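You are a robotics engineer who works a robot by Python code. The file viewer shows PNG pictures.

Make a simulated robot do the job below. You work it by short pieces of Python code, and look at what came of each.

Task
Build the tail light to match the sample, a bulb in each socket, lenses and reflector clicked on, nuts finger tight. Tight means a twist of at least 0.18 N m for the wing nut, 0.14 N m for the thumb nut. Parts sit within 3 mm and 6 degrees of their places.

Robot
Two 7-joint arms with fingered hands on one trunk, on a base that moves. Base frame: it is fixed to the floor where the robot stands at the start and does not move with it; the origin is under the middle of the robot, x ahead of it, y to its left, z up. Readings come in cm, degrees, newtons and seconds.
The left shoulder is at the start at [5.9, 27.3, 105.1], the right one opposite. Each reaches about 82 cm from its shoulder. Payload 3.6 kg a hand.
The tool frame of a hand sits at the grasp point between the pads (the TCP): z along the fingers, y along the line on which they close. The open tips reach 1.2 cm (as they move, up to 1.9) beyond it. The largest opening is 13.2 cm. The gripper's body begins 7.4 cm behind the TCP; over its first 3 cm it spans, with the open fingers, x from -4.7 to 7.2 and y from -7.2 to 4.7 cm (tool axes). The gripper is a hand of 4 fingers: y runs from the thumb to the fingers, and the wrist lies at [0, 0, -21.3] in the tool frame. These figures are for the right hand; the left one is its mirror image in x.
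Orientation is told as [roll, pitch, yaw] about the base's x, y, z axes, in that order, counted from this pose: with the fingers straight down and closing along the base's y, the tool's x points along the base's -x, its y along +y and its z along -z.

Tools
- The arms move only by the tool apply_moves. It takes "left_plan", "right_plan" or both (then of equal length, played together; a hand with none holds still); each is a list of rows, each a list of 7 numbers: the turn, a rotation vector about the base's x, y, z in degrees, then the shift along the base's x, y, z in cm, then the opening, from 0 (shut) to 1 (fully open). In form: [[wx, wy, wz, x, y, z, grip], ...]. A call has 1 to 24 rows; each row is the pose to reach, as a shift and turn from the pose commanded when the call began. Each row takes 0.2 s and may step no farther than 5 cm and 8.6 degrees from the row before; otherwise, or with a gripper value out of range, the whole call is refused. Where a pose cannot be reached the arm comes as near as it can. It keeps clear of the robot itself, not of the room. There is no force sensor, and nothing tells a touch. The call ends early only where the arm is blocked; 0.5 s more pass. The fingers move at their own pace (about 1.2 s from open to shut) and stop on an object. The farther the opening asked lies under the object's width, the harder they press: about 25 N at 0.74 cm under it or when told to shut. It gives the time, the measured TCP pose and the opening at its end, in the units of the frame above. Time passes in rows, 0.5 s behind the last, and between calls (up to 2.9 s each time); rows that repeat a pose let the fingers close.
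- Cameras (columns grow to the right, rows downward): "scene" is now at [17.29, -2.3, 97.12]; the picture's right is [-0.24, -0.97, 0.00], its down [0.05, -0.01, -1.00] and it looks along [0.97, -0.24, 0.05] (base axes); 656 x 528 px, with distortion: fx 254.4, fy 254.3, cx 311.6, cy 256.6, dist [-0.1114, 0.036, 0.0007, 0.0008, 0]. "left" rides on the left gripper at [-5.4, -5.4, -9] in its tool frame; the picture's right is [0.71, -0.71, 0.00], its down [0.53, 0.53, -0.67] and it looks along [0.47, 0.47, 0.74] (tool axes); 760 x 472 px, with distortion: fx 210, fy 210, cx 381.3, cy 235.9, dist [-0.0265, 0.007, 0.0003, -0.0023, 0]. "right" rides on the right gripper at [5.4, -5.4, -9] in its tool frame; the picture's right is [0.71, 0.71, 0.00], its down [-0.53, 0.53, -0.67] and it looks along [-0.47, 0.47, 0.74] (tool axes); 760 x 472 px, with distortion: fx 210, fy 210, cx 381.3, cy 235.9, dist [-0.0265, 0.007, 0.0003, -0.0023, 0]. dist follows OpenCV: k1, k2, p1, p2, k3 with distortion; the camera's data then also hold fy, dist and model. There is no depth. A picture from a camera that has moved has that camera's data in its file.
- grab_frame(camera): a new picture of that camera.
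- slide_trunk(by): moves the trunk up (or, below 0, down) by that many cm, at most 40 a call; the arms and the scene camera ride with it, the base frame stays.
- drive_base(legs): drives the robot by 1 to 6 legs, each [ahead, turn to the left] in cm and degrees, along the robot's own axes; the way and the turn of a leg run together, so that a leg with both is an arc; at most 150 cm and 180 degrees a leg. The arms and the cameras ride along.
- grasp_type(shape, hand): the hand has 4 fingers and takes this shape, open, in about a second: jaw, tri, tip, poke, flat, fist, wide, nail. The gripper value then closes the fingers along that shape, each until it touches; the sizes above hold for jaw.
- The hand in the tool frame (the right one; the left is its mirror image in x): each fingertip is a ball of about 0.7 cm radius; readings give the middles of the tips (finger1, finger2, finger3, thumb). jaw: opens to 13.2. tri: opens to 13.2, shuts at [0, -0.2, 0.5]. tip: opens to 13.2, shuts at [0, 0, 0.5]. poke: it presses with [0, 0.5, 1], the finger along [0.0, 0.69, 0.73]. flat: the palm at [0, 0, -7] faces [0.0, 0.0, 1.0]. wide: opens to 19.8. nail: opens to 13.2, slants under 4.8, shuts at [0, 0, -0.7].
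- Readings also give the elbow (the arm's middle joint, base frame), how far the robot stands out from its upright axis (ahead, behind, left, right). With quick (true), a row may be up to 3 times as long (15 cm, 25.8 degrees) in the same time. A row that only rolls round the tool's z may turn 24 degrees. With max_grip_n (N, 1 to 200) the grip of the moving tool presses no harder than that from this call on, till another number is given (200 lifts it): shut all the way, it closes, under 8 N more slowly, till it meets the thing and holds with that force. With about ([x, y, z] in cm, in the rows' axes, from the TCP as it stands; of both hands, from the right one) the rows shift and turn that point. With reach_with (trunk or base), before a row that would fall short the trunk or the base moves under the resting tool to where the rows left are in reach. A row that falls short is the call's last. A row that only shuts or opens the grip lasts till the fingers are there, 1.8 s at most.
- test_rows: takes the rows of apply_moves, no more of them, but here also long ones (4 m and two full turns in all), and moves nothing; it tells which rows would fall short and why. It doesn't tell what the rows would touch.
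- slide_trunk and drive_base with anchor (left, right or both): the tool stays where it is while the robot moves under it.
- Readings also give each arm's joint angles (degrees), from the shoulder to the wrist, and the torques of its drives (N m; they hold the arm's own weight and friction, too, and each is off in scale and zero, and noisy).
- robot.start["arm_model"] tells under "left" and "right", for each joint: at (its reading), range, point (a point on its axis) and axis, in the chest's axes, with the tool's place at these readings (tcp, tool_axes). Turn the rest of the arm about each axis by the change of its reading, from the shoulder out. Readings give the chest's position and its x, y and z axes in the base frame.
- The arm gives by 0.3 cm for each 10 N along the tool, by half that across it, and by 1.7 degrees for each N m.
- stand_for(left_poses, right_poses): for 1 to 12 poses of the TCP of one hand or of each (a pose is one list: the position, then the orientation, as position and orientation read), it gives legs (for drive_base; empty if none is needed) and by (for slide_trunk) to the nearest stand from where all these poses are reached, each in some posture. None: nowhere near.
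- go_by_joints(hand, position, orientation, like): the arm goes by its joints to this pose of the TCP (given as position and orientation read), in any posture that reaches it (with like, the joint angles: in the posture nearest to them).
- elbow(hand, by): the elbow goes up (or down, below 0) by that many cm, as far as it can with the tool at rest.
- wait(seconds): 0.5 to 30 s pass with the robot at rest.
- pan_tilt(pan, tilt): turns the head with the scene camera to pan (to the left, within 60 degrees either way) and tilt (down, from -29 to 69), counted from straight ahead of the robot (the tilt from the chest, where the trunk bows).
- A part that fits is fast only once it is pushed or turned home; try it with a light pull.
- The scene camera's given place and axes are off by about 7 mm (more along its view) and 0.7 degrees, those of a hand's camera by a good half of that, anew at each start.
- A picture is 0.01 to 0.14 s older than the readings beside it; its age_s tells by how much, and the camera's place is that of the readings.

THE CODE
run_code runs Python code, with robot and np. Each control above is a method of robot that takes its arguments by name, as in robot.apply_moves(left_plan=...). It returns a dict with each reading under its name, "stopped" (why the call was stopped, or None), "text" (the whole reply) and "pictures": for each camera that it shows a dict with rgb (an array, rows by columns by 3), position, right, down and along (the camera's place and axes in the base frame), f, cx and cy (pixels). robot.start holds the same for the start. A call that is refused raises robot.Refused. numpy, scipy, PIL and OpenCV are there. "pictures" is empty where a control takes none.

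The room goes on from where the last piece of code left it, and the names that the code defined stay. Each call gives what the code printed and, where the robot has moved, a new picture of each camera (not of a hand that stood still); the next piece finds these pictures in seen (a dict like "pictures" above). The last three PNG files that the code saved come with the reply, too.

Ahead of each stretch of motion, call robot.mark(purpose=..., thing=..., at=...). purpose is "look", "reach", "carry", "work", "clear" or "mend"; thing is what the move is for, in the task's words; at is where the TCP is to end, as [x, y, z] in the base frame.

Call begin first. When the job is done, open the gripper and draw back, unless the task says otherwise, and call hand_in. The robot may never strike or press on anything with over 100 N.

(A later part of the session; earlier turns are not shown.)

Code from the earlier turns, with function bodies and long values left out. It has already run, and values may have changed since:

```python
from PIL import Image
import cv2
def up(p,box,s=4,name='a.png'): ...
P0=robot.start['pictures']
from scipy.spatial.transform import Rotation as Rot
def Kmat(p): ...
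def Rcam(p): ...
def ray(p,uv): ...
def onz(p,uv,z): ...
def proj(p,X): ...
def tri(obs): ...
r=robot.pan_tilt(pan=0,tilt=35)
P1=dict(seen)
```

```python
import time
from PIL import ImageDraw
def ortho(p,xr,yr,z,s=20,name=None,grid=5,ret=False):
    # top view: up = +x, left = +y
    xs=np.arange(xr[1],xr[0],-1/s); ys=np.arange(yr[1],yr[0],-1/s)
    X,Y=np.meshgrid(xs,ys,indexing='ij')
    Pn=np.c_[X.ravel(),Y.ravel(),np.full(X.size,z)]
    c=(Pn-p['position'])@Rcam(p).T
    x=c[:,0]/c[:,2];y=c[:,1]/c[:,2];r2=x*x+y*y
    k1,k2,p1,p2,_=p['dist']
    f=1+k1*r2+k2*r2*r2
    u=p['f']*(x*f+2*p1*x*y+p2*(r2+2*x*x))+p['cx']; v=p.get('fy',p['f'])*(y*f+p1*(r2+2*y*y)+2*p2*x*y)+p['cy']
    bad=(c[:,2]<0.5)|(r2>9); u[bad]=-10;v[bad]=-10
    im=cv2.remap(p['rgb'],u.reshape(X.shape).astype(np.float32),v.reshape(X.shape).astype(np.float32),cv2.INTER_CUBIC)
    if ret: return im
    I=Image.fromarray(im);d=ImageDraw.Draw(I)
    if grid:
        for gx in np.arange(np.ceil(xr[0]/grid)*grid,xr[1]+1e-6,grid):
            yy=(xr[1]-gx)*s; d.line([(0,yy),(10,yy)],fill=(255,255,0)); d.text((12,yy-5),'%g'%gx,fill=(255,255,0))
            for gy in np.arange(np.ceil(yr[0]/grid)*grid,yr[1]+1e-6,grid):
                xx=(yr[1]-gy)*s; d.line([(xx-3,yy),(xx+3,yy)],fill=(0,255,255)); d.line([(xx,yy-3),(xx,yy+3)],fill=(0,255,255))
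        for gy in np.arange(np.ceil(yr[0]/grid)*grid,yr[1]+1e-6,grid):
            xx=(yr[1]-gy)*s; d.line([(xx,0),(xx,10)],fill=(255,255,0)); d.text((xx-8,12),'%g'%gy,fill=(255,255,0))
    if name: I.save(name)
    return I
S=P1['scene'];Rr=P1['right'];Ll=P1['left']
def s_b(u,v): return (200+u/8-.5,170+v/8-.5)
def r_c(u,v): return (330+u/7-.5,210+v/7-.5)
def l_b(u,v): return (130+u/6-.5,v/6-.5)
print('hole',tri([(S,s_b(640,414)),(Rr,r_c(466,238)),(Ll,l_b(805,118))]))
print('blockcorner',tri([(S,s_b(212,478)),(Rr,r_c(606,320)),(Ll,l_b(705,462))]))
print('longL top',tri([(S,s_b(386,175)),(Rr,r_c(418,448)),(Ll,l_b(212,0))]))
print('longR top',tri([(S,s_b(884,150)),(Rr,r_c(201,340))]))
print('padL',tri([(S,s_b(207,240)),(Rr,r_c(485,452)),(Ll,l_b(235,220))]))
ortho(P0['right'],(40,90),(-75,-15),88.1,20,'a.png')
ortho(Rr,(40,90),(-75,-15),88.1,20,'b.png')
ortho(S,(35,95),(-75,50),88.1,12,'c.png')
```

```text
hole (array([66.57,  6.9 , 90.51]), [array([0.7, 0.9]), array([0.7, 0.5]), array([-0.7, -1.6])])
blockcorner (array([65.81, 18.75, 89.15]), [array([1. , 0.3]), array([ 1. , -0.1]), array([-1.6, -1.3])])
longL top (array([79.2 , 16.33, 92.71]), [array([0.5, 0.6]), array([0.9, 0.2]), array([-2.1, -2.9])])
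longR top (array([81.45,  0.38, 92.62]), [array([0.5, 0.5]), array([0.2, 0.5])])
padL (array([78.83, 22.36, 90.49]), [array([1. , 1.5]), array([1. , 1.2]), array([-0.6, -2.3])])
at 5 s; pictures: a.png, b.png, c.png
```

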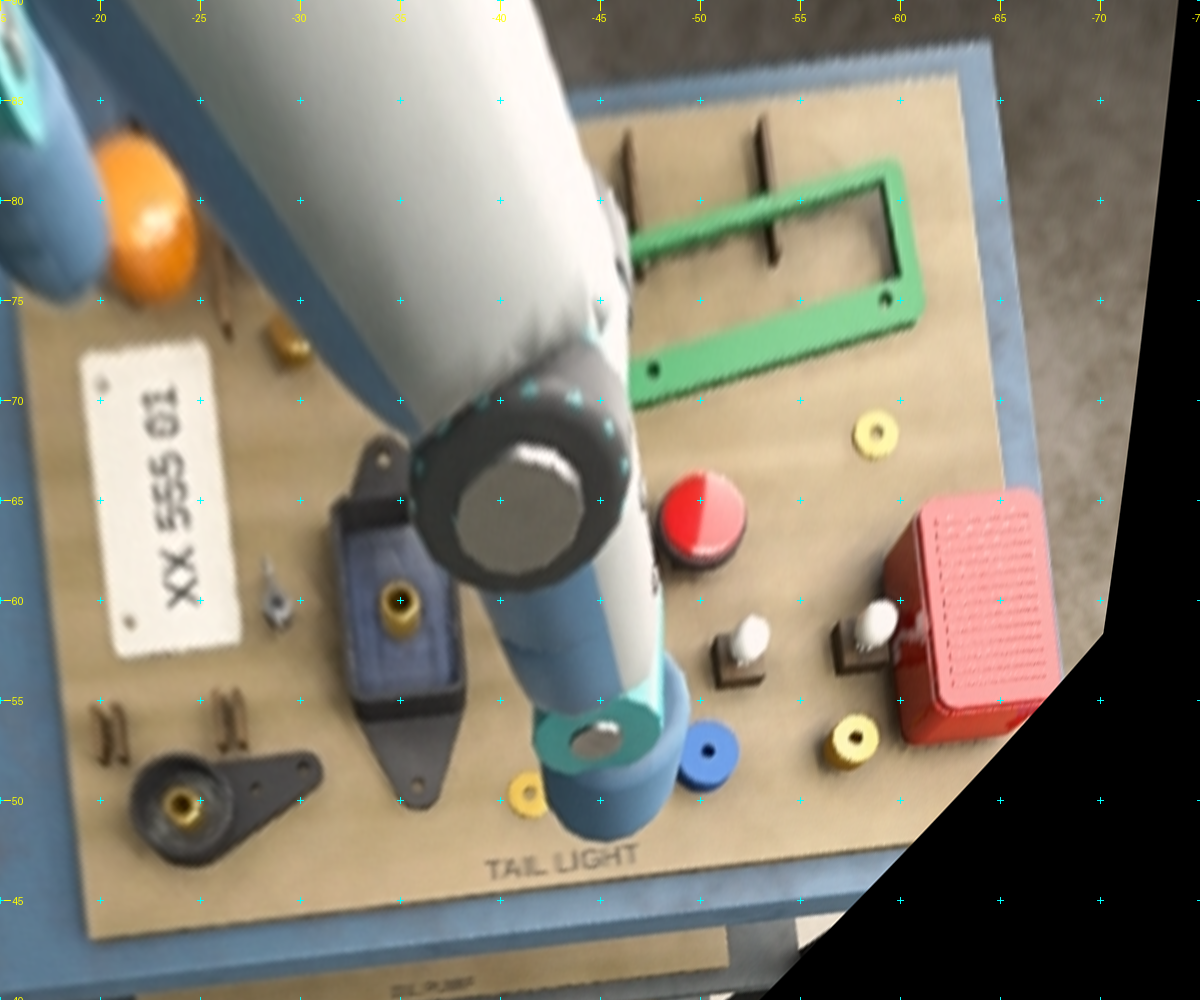

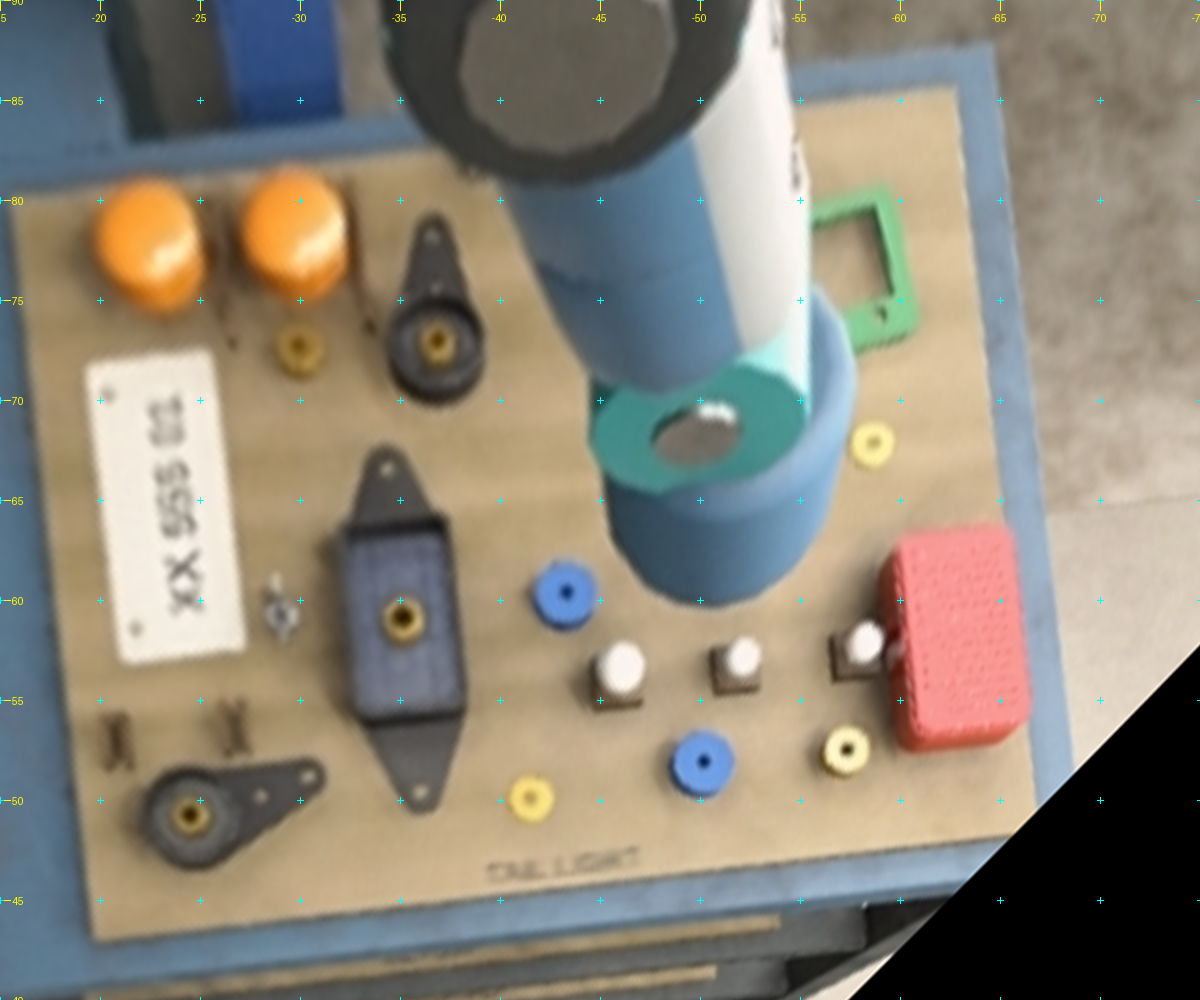

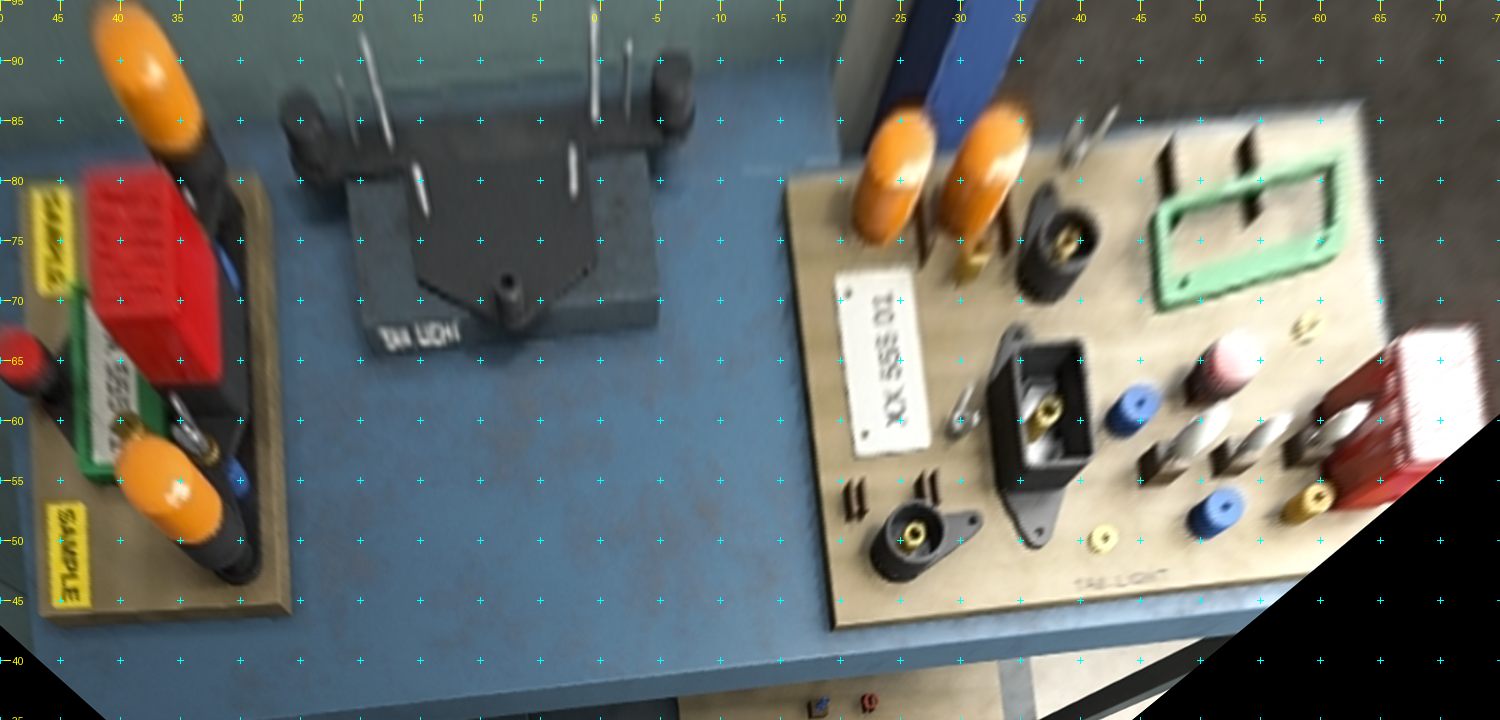

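```python
def sf(**k):
    try:
        r=robot.stand_for(**k); print(r['text'])
    except robot.Refused as e: print('ref',e)
sf(right_poses=[[81.4,0.4,92,0,0,0]])
sf(right_poses=[[79.2,16.3,92,0,0,0]])
sf(left_poses=[[79.2,16.3,92,0,0,0]])
sf(right_poses=[[81.4,0.4,92,0,0,0],[79.2,16.3,92,0,0,0],[79,22.4,92,0,0,0]])
sf(right_poses=[[81.4,0.4,92,0,0,0],[79.2,16.3,92,0,0,0],[79,22.4,92,0,0,0],[75,-52,89,0,0,0],[58,-62,89,0,0,0]])
sf(right_poses=[[81.4,0.4,92,0,0,0],[75,-52,89,0,0,0],[58,-62,89,0,0,0]])
up(P1['scene'],(0,300,656,528),2,'a.png')
up(P1['left'],(330,30,560,260),5,'b.png')
up(P0['right'],(380,0,600,220),5,'c.png')
```

```text
legs: [[7.5, 0.0], [0.0, 90.0]]
by: -10.0
legs: [[0.0, 45.0], [10.61, 0.0], [0.0, 45.0]]
by: 0.0
legs: [[0.0, -45.0], [10.61, 0.0], [0.0, -15.0]]
by: -10.0
legs: [[7.5, 0.0], [0.0, 90.0]]
by: -10.0
legs: [[0.0, -56.3], [27.04, 0.0], [0.0, 146.3]]
by: -20.0
legs: [[0.0, -56.3], [27.04, 0.0], [0.0, 146.3]]
by: -10.0
at 5 s; pictures: scene, a.png, b.png, c.png
```

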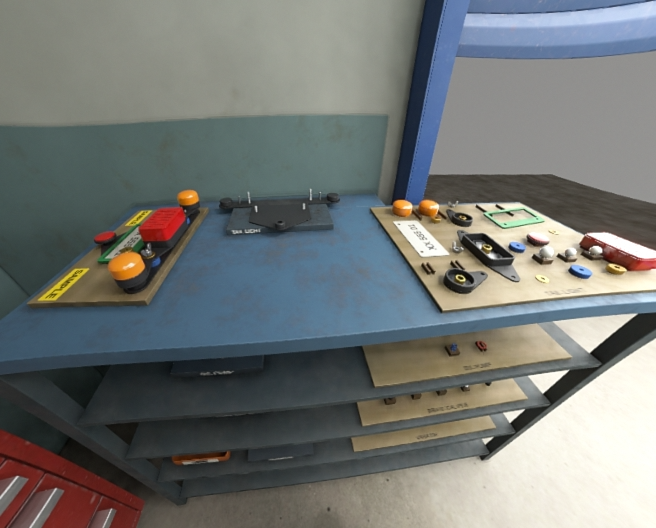

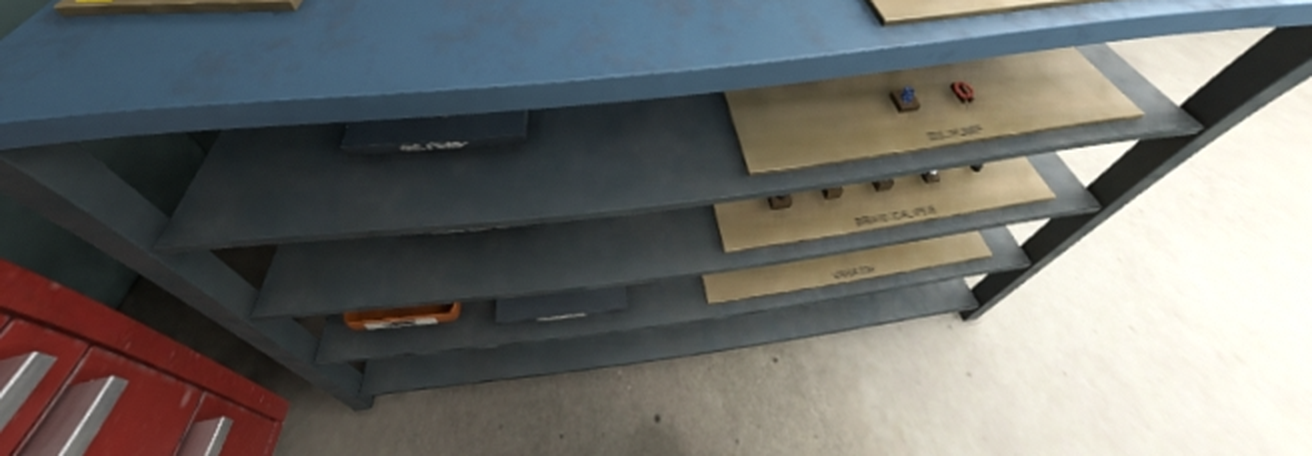

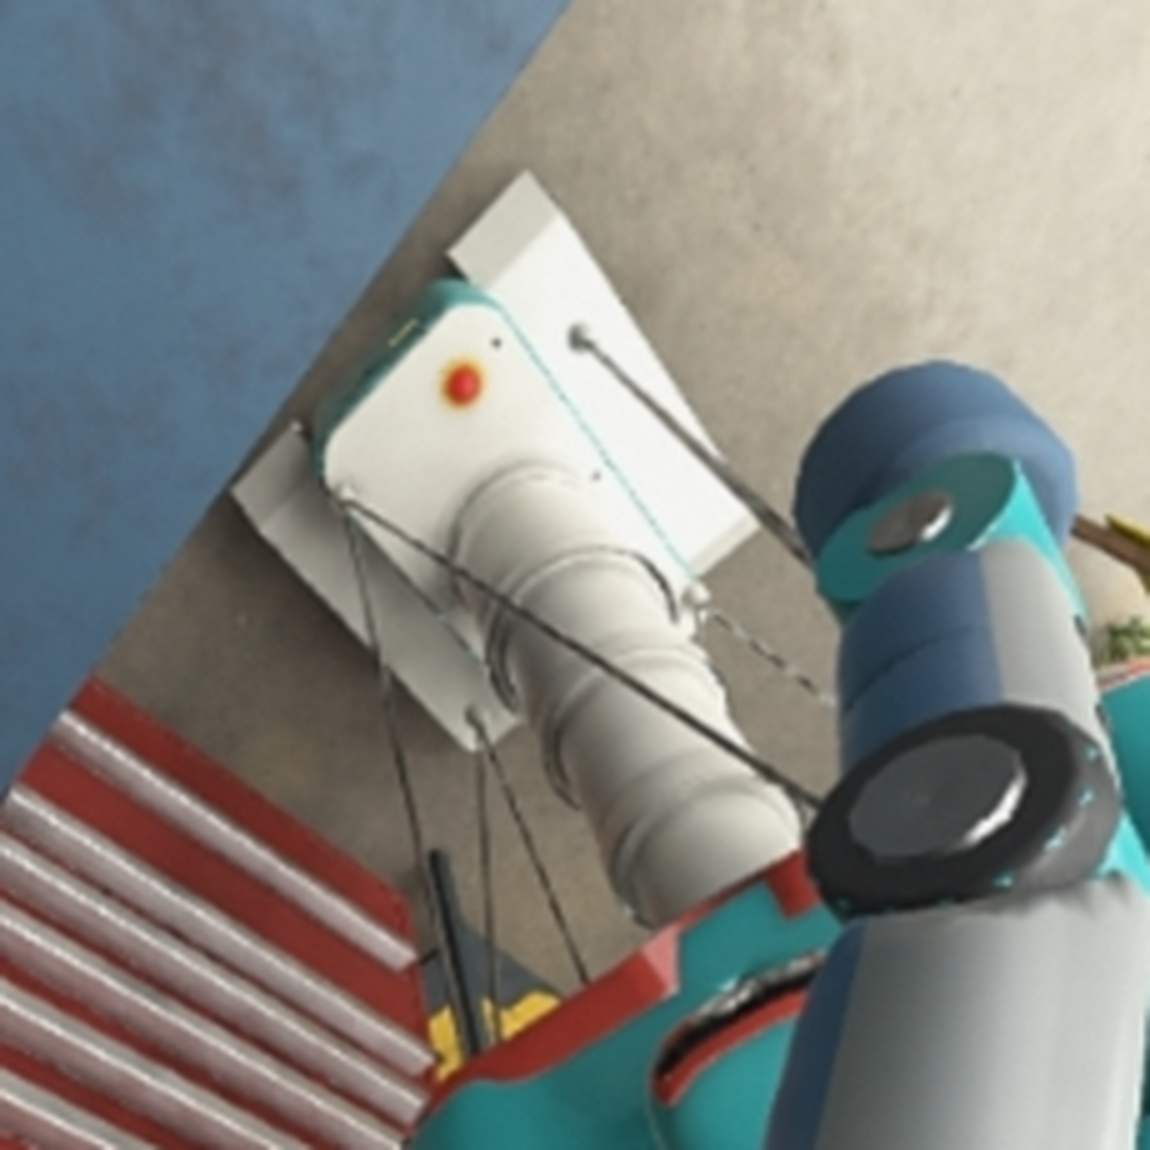

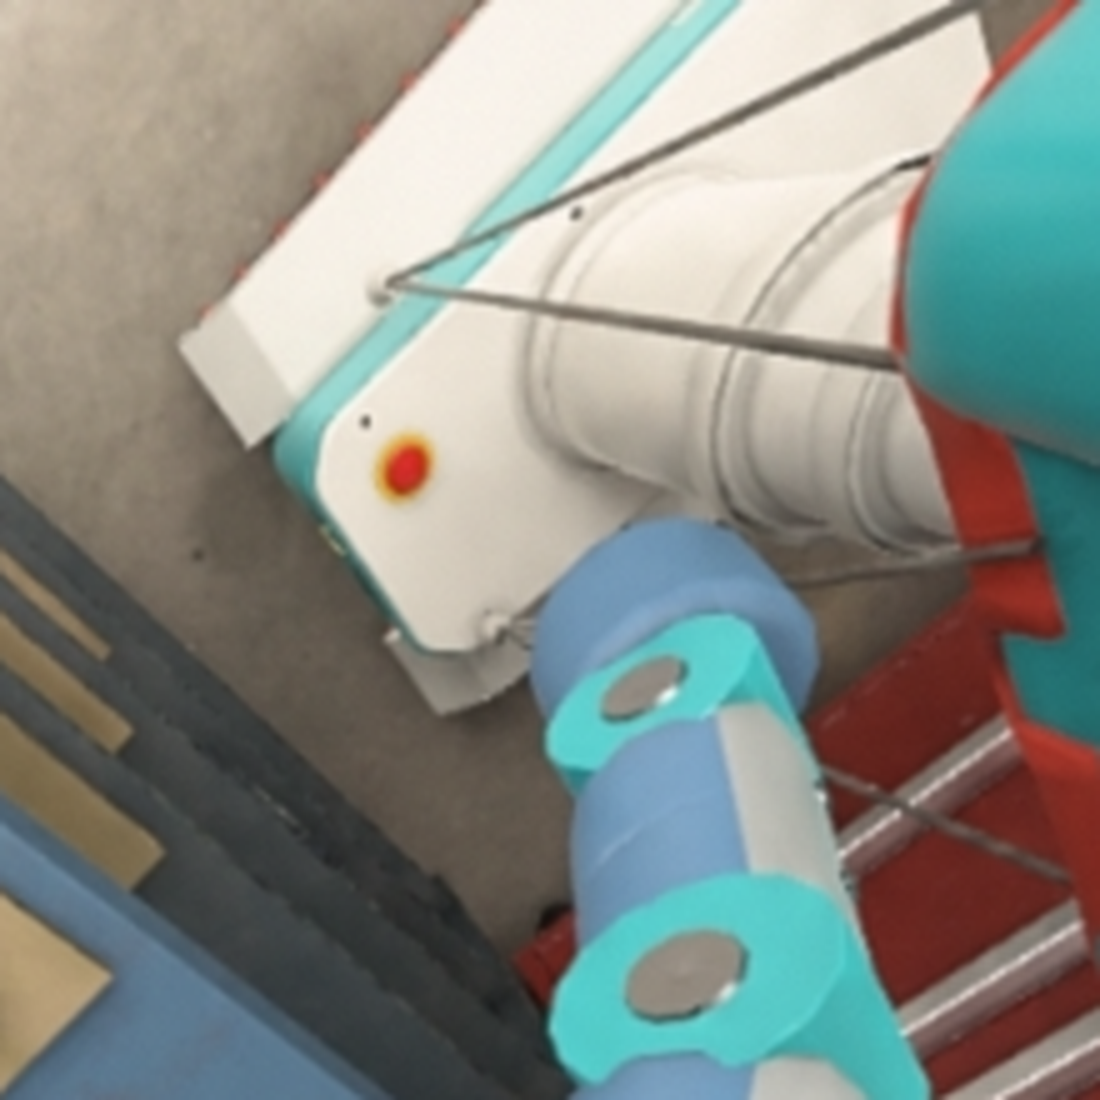

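```python
ortho(P1['left'],(-60,60),(-70,100),0,6,'a.png',grid=10)
ortho(P1['left'],(-60,60),(-70,100),15,6,'b.png',grid=10)
ortho(P1['scene'],(0,100),(-100,100),0,6,'c.png',grid=10)
# base corners
print('front right',tri([(P1['left'],(330+528/5,30+172/5)),(P0['right'],(380+182/5,345/5))]))
print('front left',tri([(P1['left'],(330+233/5,30+490/5)),(P0['right'],(380+442/5,712/5))]))
print('front right inner',tri([(P1['left'],(330+448/5,30+252/5)),(P0['right'],(380+250/5,445/5))]))
print('estop',tri([(P1['left'],(330+462/5,30+385/5)),(P0['right'],(380+405/5,468/5))]))
```

```text
front right (array([ 23.8 , -22.03,   8.81]), [array([-0.2, -0.9]), array([ 0.9, -0.4])])
front left (array([23.71, 22.02,  7.78]), [array([-0.2, -0.5]), array([ 0.6, -0.2])])
front right inner (array([ 24.03, -11.84,   7.93]), [array([-0.2, -0.6]), array([ 0.7, -0.3])])
estop (array([16.81, -5.15, 23.4 ]), [array([-0.2, -0.7]), array([ 0.9, -0.4])])
at 5 s; pictures: a.png, b.png, c.png
```

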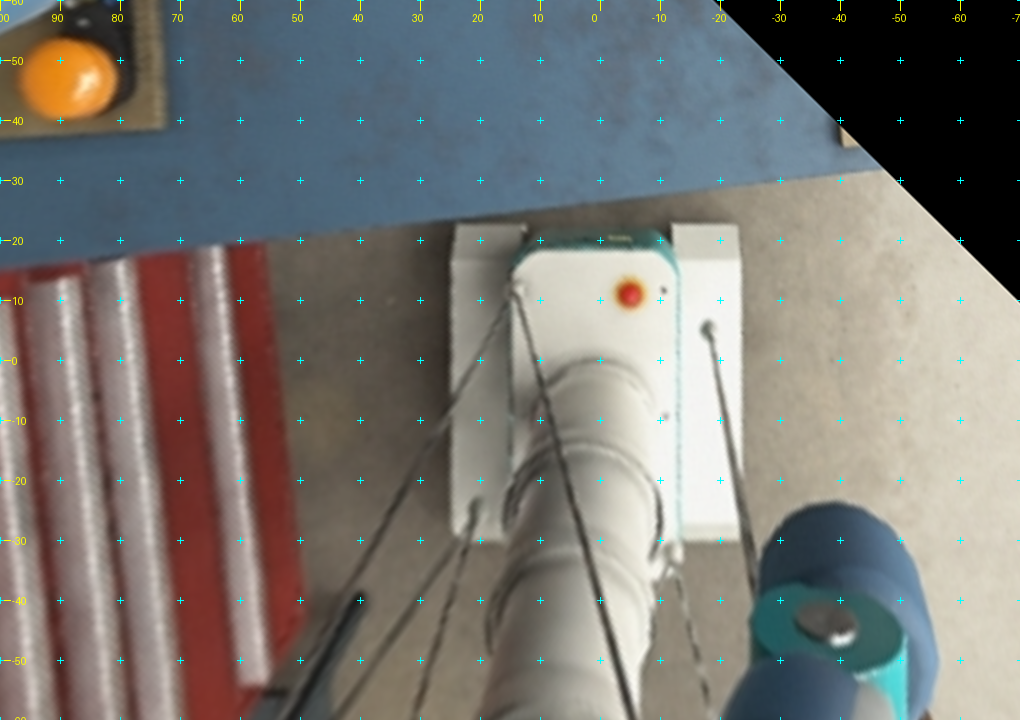

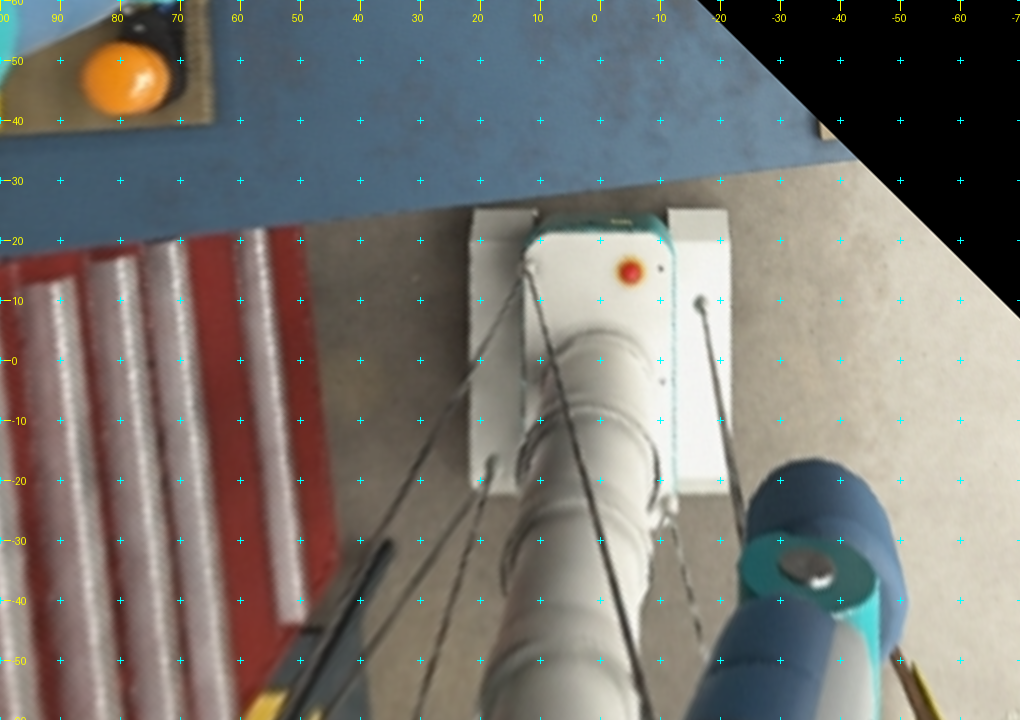

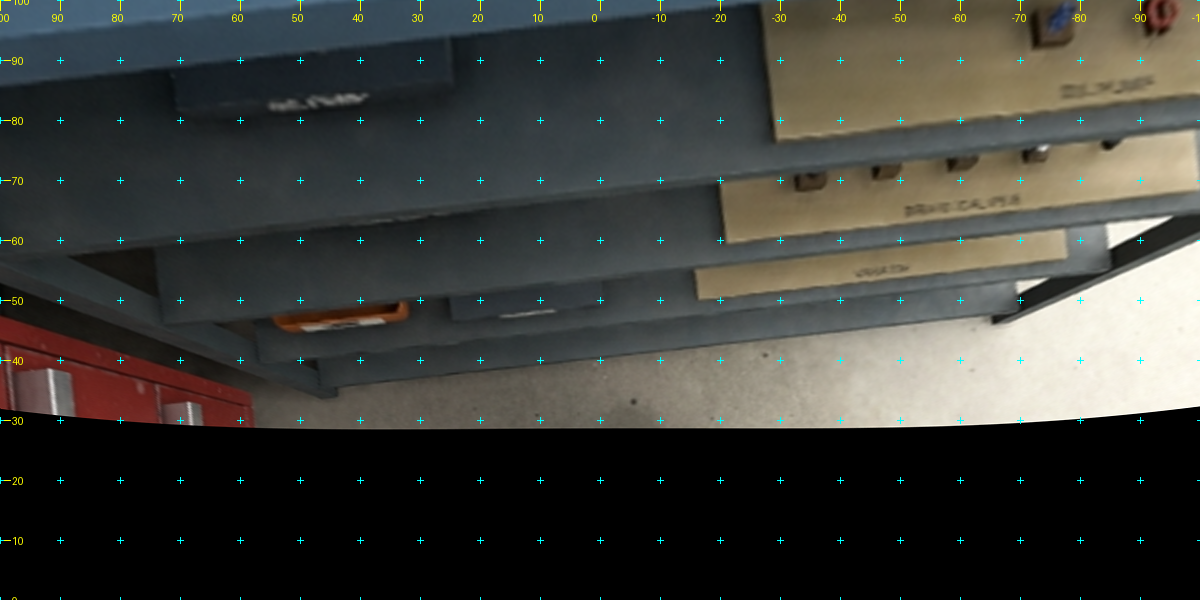

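```python
from scipy.optimize import least_squares
AM=robot.start['arm_model']['right']
q0=np.array(AM['at']);JP=np.array(AM['point']);JA=np.array(AM['axis']);JA/=np.linalg.norm(JA,axis=1,keepdims=True);JR=np.array(AM['range'])
T0p=np.array(AM['tcp']);T0R=np.array(AM['tool_axes']).T
def rotm(a,th):
    K=np.array([[0,-a[2],a[1]],[a[2],0,-a[0]],[-a[1],a[0],0]]);return np.eye(3)+np.sin(th)*K+(1-np.cos(th))*K@K
def fk(q,full=False):
    R=np.eye(3);t=np.zeros(3);ax=[];pt=[]
    for i in range(7):
        ax.append(R@JA[i]);pt.append(R@JP[i]+t)
        Ri=rotm(JA[i],np.radians(q[i]-q0[i]));ti=JP[i]-Ri@JP[i]
        t=R@ti+t;R=R@Ri
    if full: return R@T0p+t,R@T0R,np.array(ax),np.array(pt)
    return R@T0p+t,R@T0R
RD=np.diag([-1.,1,-1])
def Rori(o): return Rot.from_euler('xyz',o,degrees=True).as_matrix()@RD
def oriR(R): return Rot.from_matrix(R@RD).as_euler('xyz',degrees=True)
print(fk(r['right_joint angles'])[0]@np.array(r['chest axes'])+r['chest position'],r['right_position'])
def ik(p,R,qi,free7=False,it=80,marg=0):
    q=np.array(qi,float)
    lo=JR[:,0]+marg;hi=JR[:,1]-marg
    if free7: lo=lo.copy();hi=hi.copy();lo[6]=-1e3;hi[6]=1e3
    for k in range(it):
        pp,RR,ax,pt=fk(q,True)
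        e=np.r_[p-pp,20*Rot.from_matrix(R@RR.T).as_rotvec()]
        if np.linalg.norm(e)<0.01: break
        J=np.vstack([np.cross(ax,pp-pt).T,20*ax.T])
        act=np.ones(7,bool)
        for _ in range(3):
            Ja=J*act
            dq=np.degrees(Ja.T@np.linalg.solve(Ja@Ja.T+1.0*np.eye(6),e))
            bad=((q<=lo)&(dq<0))|((q>=hi)&(dq>0))
            if not bad.any(): break
            act&=~bad
        m=np.abs(dq).max()
        if m>15: dq*=15/m
        q=np.clip(q+dq,lo,hi)
    return q,np.linalg.norm(e)
pts={'padL':(78.8,22.4,93),'studL':(79.2,16.3,92),'studR':(81.4,.4,92),'padR':(82.3,-5.7,93),'refl':(66.6,6.9,92),
'indA':(49.3,-24.5,89),'plate':(64.5,-23,89),'or1':(77,-22.5,89),'wing2':(81,-39,89),'frame':(75,-52,89),'wash2':(68,-58.6,89),'red':(58,-62,90),'thumb':(52,-57,89),'wash1':(50,-41.5,89),'sp':(52,-50,89),'hous':(59,-35,89),'indA_hi':(49.3,-24.5,102)}
rng=np.random.default_rng(0)
def chest(bx,by,h,cz):
    Rz=Rot.from_euler('z',h,degrees=True).as_matrix()
    pit=max(0,(128.5-cz)*0.21)
    return np.array([bx,by,cz])+Rz@np.array([0.4+pit*0.36,0,0]),Rz@Rot.from_euler('y',pit,degrees=True).as_matrix()
def uv2xy(u,v):
    a=np.radians(6.2);return 38.7+v*np.cos(a)-u*np.sin(a), v*np.sin(a)+u*np.cos(a)
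def evalstand(u,v,psi,cz,n=14):
    bx,by=uv2xy(u,v);c,Rc=chest(bx,by,psi+6.2,cz)
    print('stand',u,v,psi,cz,'xy',round(bx,1),round(by,1))
    for k,p in pts.items():
        sols=[]
        for i in range(n):
            qi=rng.uniform([-40,10,-120,30,-120,-100,0],[160,130,120,110,120,100,1])
            q,e=ik(Rc.T@(np.array(p)-c),Rc.T@RD,qi,True,marg=3)
            if e<0.05:
                el=Rc@fk(q,True)[3][3]+c
                sols.append(np.r_[q[:6],(q[6]+180)%360-180,el[2]])
        if sols:
            s=np.array(sols);b=s[s[:,7].argmax()]
            print('  ',k,len(s),'elbow z %.0f..%.0f'%(s[:,7].min(),s[:,7].max()),np.round(b[:7]))
        else: print('  ',k,'NONE')
evalstand(-18,-28,88,120)
evalstand(-15,-30,78,120)
```

```text
[ 36.1  -31.96 139.92] [36.24, -31.95, 139.65]
stand -18 -28 88 120 xy 12.8 -20.9
   padL 9 elbow z 108..127 [  97.   48.  144.   65. -123.  -60.  -75.]
   studL 11 elbow z 105..129 [  92.  101. -132.   78.  -58.   54.  162.]
   studR 13 elbow z 104..137 [158.  93. 129.  92. 157. -30. -52.]
   padR 14 elbow z 107..138 [-26. 133. -61.  99.  10.  30.  97.]
   refl 13 elbow z 104..139 [-25. 134. -29. 119. 126. -25.  -1.]
   indA NONE
   plate 14 elbow z 101..139 [  30.  137. -133.  138.  -34.   -6.  107.]
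   or1 13 elbow z 105..137 [  19.  129. -121.  112.   26.   17.   56.]
   wing2 11 elbow z 102..129 [ 86. 120. 144.  81.  54.  46.  24.]
   frame 14 elbow z 103..128 [  88.  142.  144.   68. -141.  -47. -160.]
   wash2 6 elbow z 105..122 [-63.  77. -95.  78. -99. -66. 173.]
   red 9 elbow z 106..120 [ -63.   69. -103.   84.  -91.  -73.  157.]
   thumb 6 elbow z 112..120 [ -63.   71. -100.  102.  -86.  -70.  140.]
   wash1 8 elbow z 114..132 [ 73. 140. 141. 129.  97.  41. -61.]
   sp 10 elbow z 113..130 [ 82. 144. 128. 109.  81.  46. -42.]
   hous 12 elbow z 102..130 [ 75. 113. 144. 131. 101.  49. -39.]
   indA_hi NONE
stand -15 -30 78 120 xy 10.5 -18.2
   padL 12 elbow z 107..125 [  79.   78. -109.   54.  -58.   66.  158.]
   studL 13 elbow z 106..120 [ 41.  87. -54.  70. -83.  75. 166.]
   studR 13 elbow z 104..135 [-56. 140. -22.  86.   6.  36. 111.]
   padR 14 elbow z 107..137 [150.  92. 140.  90. 157. -33. -59.]
   refl 14 elbow z 104..138 [-43. 140.  -7. 110. 135. -28.  -9.]
   indA NONE
   plate 14 elbow z 102..139 [  15.  134. -106.  136. -161.    3. -121.]
   or1 14 elbow z 102..137 [ -13.  128.  -81.  109. -159.  -19. -114.]
   wing2 13 elbow z 102..131 [  23.  114. -142.   85.   44.   41.   33.]
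   frame 8 elbow z 121..128 [ 92. 129. 142.  70.  42.  47.  21.]
   wash2 14 elbow z 103..128 [ 89. 140. 143.  68.  40.  48.  12.]
   red 11 elbow z 107..123 [-63.  83. -94.  87. -98. -65. 159.]
   thumb 12 elbow z 102..131 [  78.  144.  141.   96. -117.  -41.  153.]
   wash1 6 elbow z 123..130 [ 84. 120. 133. 131. 102.  48. -58.]
   sp 14 elbow z 102..126 [-63.  95. -87. 121.  96.  58. -46.]
   hous 11 elbow z 102..134 [167. 101.  68. 130. 106.  35. -40.]
   indA_hi NONE
at 5 s; pictures: none, as the robot has not moved
```

```python
ortho(P1['left'],(-120,60),(-130,100),0,5,'a.png',grid=10)
ortho(P1['right'],(-120,60),(-130,100),0,5,'b.png',grid=10)
ortho(P0['left'],(-120,60),(-130,100),0,5,'c.png',grid=10)
```

```text
at 5 s; pictures: a.png, b.png, c.png
```

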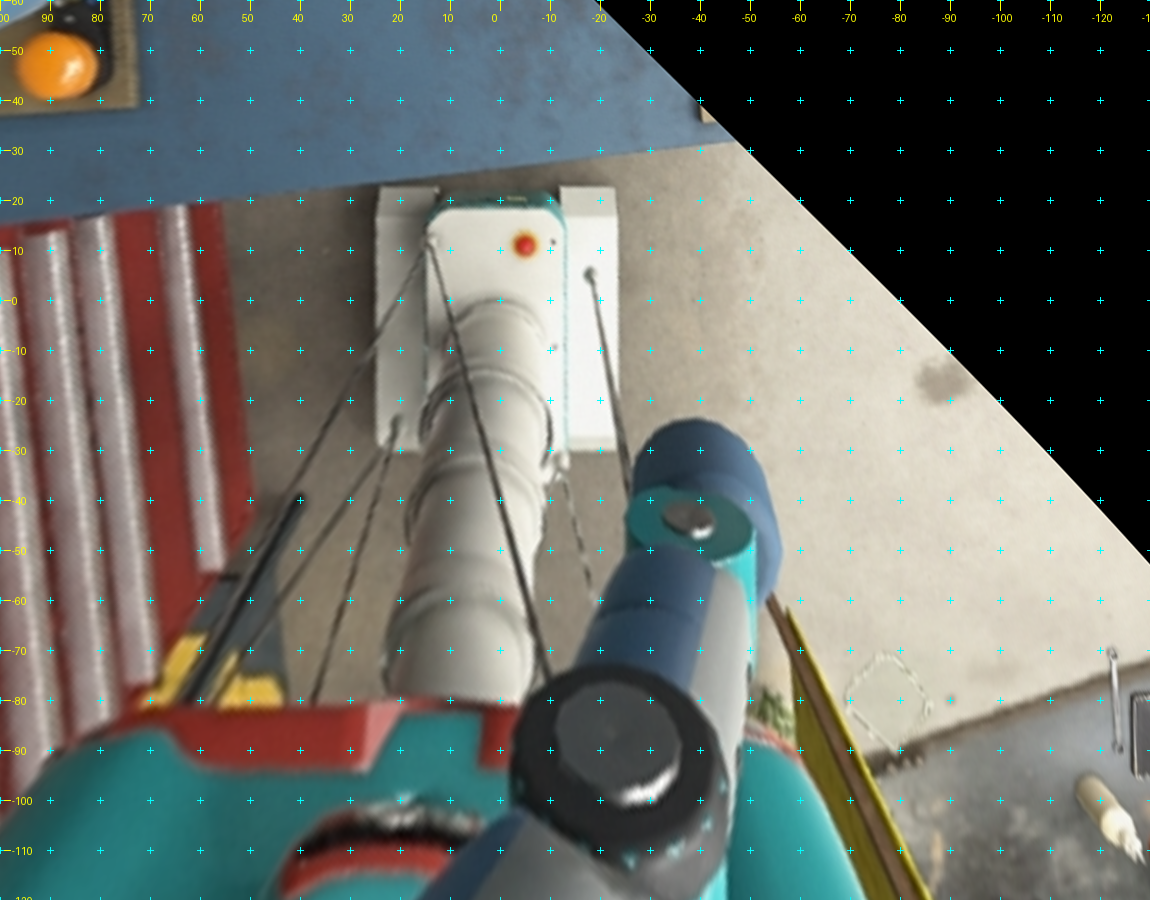

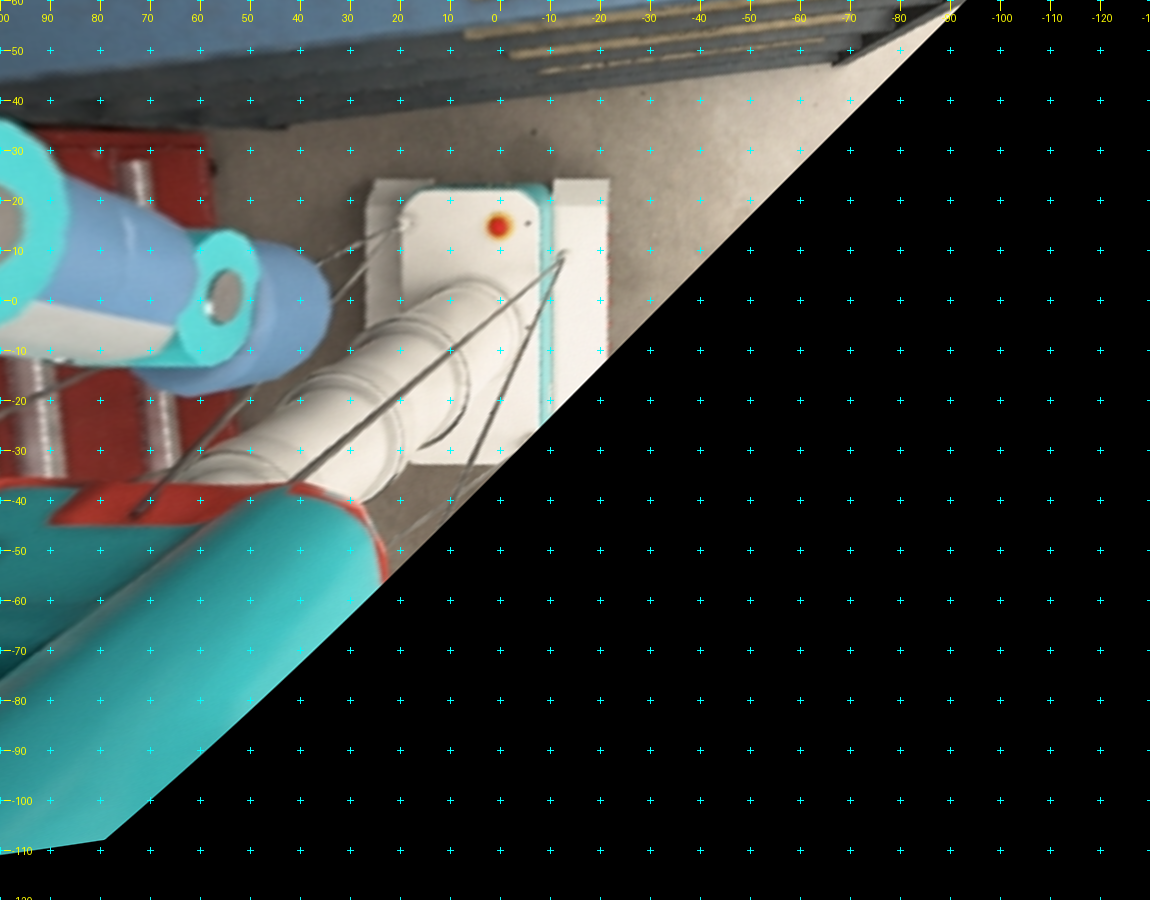

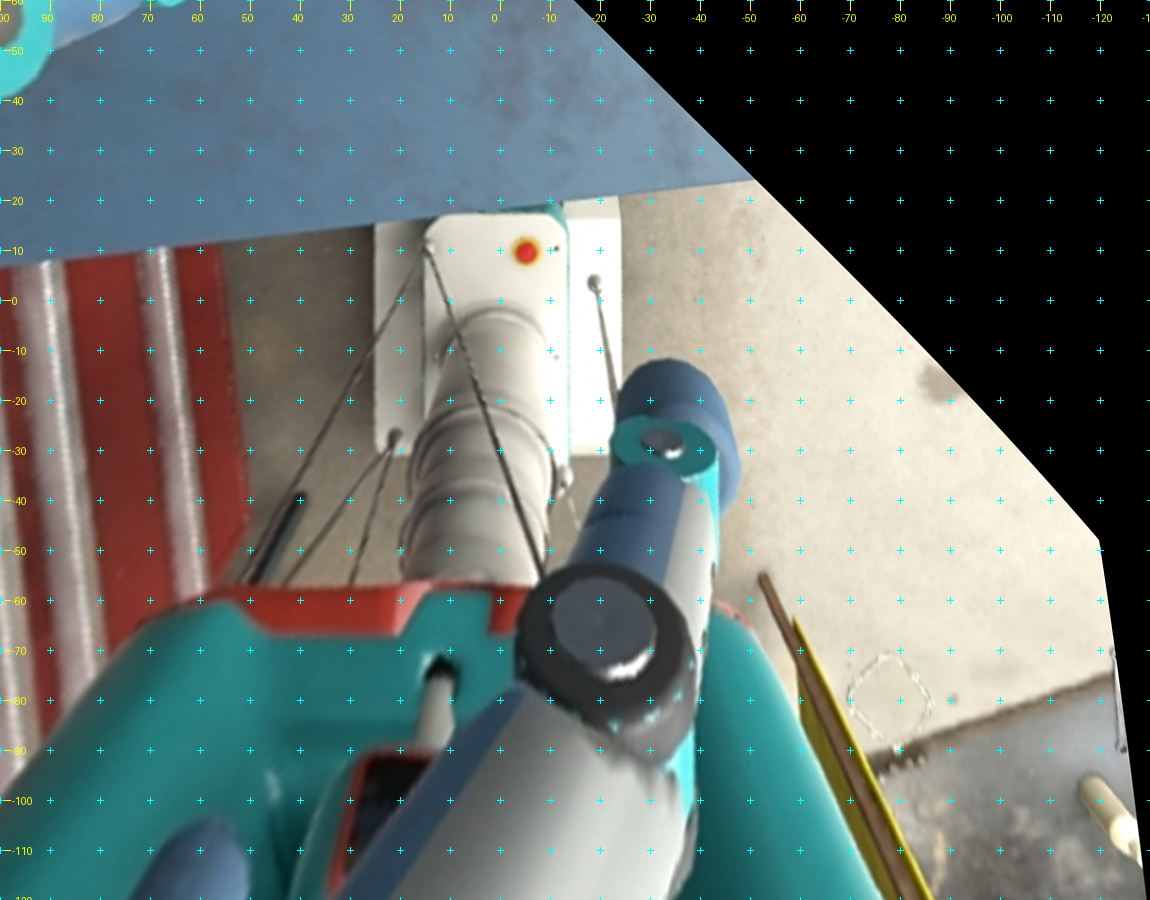

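```python
LOG=[]
def xy2uv(x,y):
    a=np.radians(6.2);return y*np.cos(a)-(x-38.7)*np.sin(a),(x-38.7)*np.cos(a)+y*np.sin(a)
def brief(r):
    print('t',r['time_s'],'stop',r['stopped'],'pos',r['right_position'],'ori',r['right_orientation'],'open',r['right_opening'],r['right_shape'])
    print('   q',r['right_joint angles'],'tau',r['right_joint torques'],'elb',r['right_elbow'],'chest',r['chest position'])
robot.mark(purpose='reach',thing='stand beside the bench for the parts and the fixture',at=[38,-8,140])
r=robot.drive_base(legs=[[0,116],[-50,-30]])
print(r['text'])
b=r['robot x, y, heading'];print(xy2uv(b[0],b[1]),b[2]-6.2)
```

```text
time_s: 13.5
left_position: [15.61, -6.89, 138.55]
left_orientation: [-0.1, 0.1, 82.4]
left_opening: 13.18
left_shape: jaw
left_fingertips: [[-7.28, -0.04, 0.48], [0.01, 7.33, 0.48], [7.33, -0.03, 0.52], [-0.01, -7.22, 0.51]]
left_joint angles: [120.9, 22.6, -61.5, 56.7, -68.4, 115.3, -21.1]
left_joint torques: [11.9, 6.8, 3.35, -1.78, 0.07, -0.11, -0.09]
left_elbow: [-8.74, -15.66, 146.63]
right_position: [46.19, -16.78, 139.52]
right_orientation: [0.2, 0.2, 82.2]
right_opening: 13.21
right_shape: jaw
right_fingertips: [[7.14, 0.03, 0.55], [-0.02, 7.21, 0.52], [-7.19, -0.03, 0.5], [-0.05, -7.26, 0.43]]
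right_joint angles: [123.1, 79.3, -78.9, 94.6, -53.3, 115.2, 139.5]
right_joint torques: [8.43, -1.76, 4.06, -2.04, 0.03, 0.01, -0.04]
right_elbow: [61.3, -37.33, 147.3]
trunk travel left (down, up): [-54.9, 12.7]
robot x, y, heading: [9.94, -48.46, 82.5]
stands out: [50.1, 26.0, 34.2, 56.6]
chest position: [9.82, -48.18, 127.18]
chest axes: [[0.1331, 0.9911, -0.0062], [-0.9911, 0.1331, 0.0], [0.0008, 0.0061, 1.0]]
head pan, tilt: [0.1, 35.0]
(np.float64(-45.07049424399319), np.float64(-33.82543050135766)) 76.3
at 13 s; pictures: scene, right, left
```

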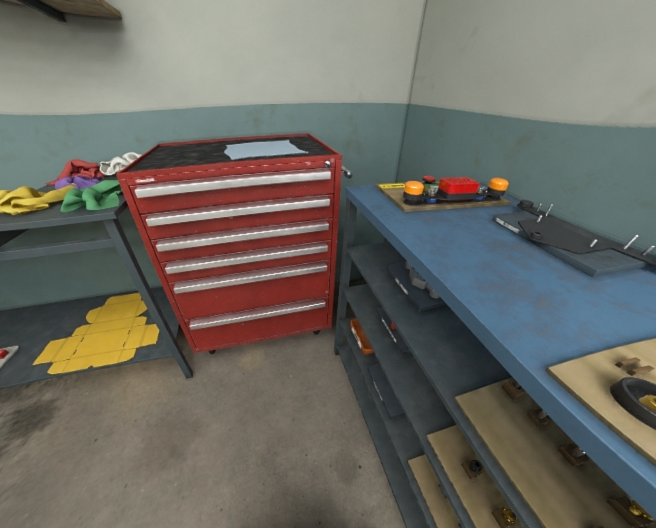

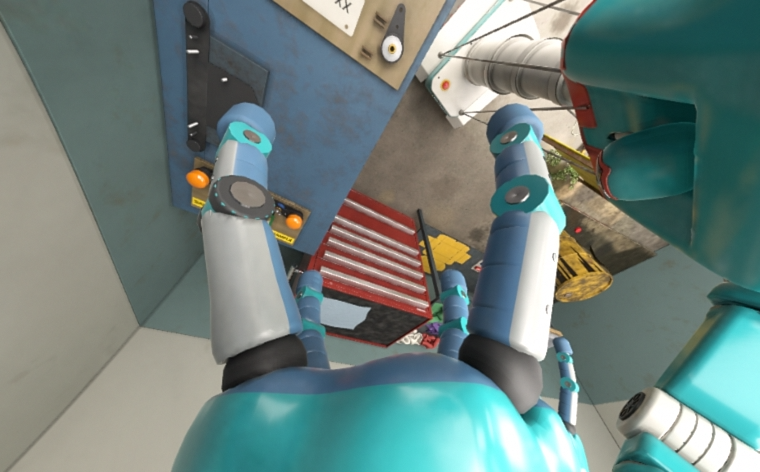

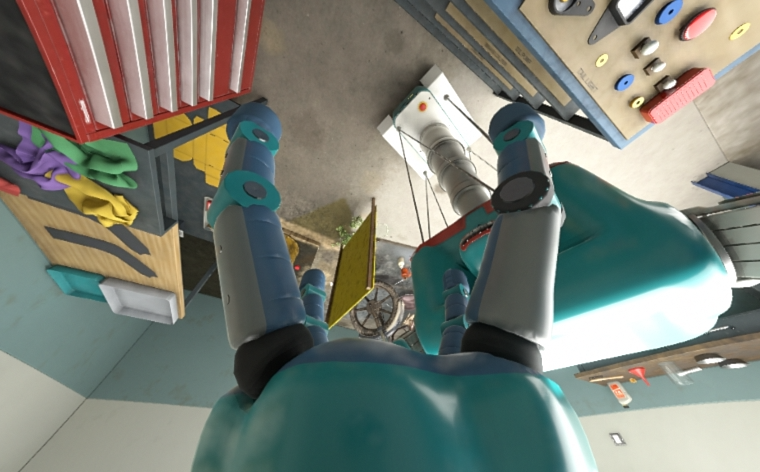

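```python
P2=dict(seen)
ortho(P2['left'],(-30,70),(-90,20),8,9,'a.png',grid=10)
def swivel_scan(p,R,c,Rc,qi):
    # natural-branch solutions, sampled through the null space
    out=[]
    for i in range(10):
        q=np.array(qi,float)+rng.normal(0,1,7)*[35,20,30,10,30,10,0]
        q=np.clip(q,JR[:,0],JR[:,1])
        q,e=ik(Rc.T@(np.array(p)-c),Rc.T@R,q,True,marg=2)
        if e<0.05 and q[5]>0 and q[2]<60:
            out.append(np.r_[q,(Rc@fk(q,True)[3][3]+c)[2]])
    return np.array(out)
def evalstand2(u,v,psi,cz):
    bx,by=uv2xy(u,v);c,Rc=chest(bx,by,psi+6.2,cz)
    print('stand',u,v,psi,cz,'xy',round(bx,1),round(by,1))
    for k,p in pts.items():
        s=swivel_scan(p,RD,c,Rc,[40,80,-70,80,-30,70,100])
        if len(s):
            m=np.minimum(s[:,:6]-JR[:6,0],JR[:6,1]-s[:,:6]).min(1)
            b=s[m.argmax()];print('  %-8s'%k,len(s),'marg %.0f'%m.max(),np.round(b))
        else: print('  ',k,'NONE')
evalstand2(-14,-28.5,82,127)
evalstand2(-14,-28.5,82,120)
```

```text
stand -14 -28.5 82 127 xy 11.9 -17.0
  padL     10 marg 54 [ 56.  82. -87.  60. -69.  61. 163. 127.]
  studL    10 marg 57 [ 39.  90. -71.  73. -75.  58. 166. 128.]
  studR    7 marg 37 [ -6. 110. -51.  91. -57.  37. 152. 135.]
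  padR     10 marg 31 [ 23. 116. -90.  95. -46.  31. 137. 138.]
  refl     10 marg 30 [-21.  95. -13. 114. -98.  58. 198. 129.]
   indA NONE
   plate NONE
  or1      10 marg 32 [ -8. 115. -93. 105.  47.  15.  38. 138.]
  wing2    9 marg 29 [-37. 100. -89.  80.  60.  41.  24. 131.]
  frame    5 marg 15 [-51.  85. -89.  70.  70.  52.   9. 127.]
  wash2    8 marg 17 [ -36.   70. -130.   67.   97.   72.   -3.  120.]
  red      3 marg 14 [ -40.   62. -133.   74.  106.   79.  -18.  117.]
  thumb    6 marg 17 [ -36.   65. -130.   93.  109.   78.  -34.  117.]
  wash1    3 marg 16 [-49.  86. -91. 128. 116.  56. -62. 128.]
  sp       5 marg 19 [ -29.   75. -128.  109.  110.   72.  -42.  120.]
  hous     4 marg 2 [  10.   98. -145.  127.  113.   50.  -42.  130.]
   indA_hi NONE
stand -14 -28.5 82 120 xy 11.9 -17.0
  padL     9 marg 50 [ 69.  90. -96.  68. -67.  65. 165. 125.]
  studL    10 marg 49 [ 37.  98. -62.  80. -74.  65. 168. 125.]
  studR    10 marg 27 [ 36. 120. -87.  97. -57.  44. 150. 133.]
  padR     10 marg 21 [ 32. 126. -92.  99. -46.  39. 136. 136.]
  refl     10 marg 23 [  2. 120. -40. 121. -78.  43. 193. 134.]
   indA NONE
  plate    2 marg 2 [  47.  145. -137.  136. -110.   12.  175.  139.]
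  or1      10 marg 19 [  11.  128. -109.  111.   22.   18.   58.  137.]
  wing2    9 marg 30 [ -17.  107. -117.   85.   63.   51.   20.  128.]
  frame    8 marg 6 [ -24.   84. -141.   75.   90.   75.    4.  118.]
  wash2    5 marg 22 [ -43.   77. -125.   73.   91.   76.   -5.  117.]
  red      9 marg 14 [ -44.   66. -133.   79.  102.   86.  -20.  114.]
  thumb    3 marg 19 [ -47.   73. -121.   99.   98.   78.  -37.  117.]
  wash1    4 marg 4 [ -16.   85. -143.  133.  107.   78.  -53.  117.]
  sp       3 marg 6 [ -26.   76. -141.  114.  104.   84.  -42.  114.]
  hous     5 marg 10 [ -21.  113. -117.  134.  101.   46.  -39.  131.]
   indA_hi NONE
at 13 s; pictures: a.png
```

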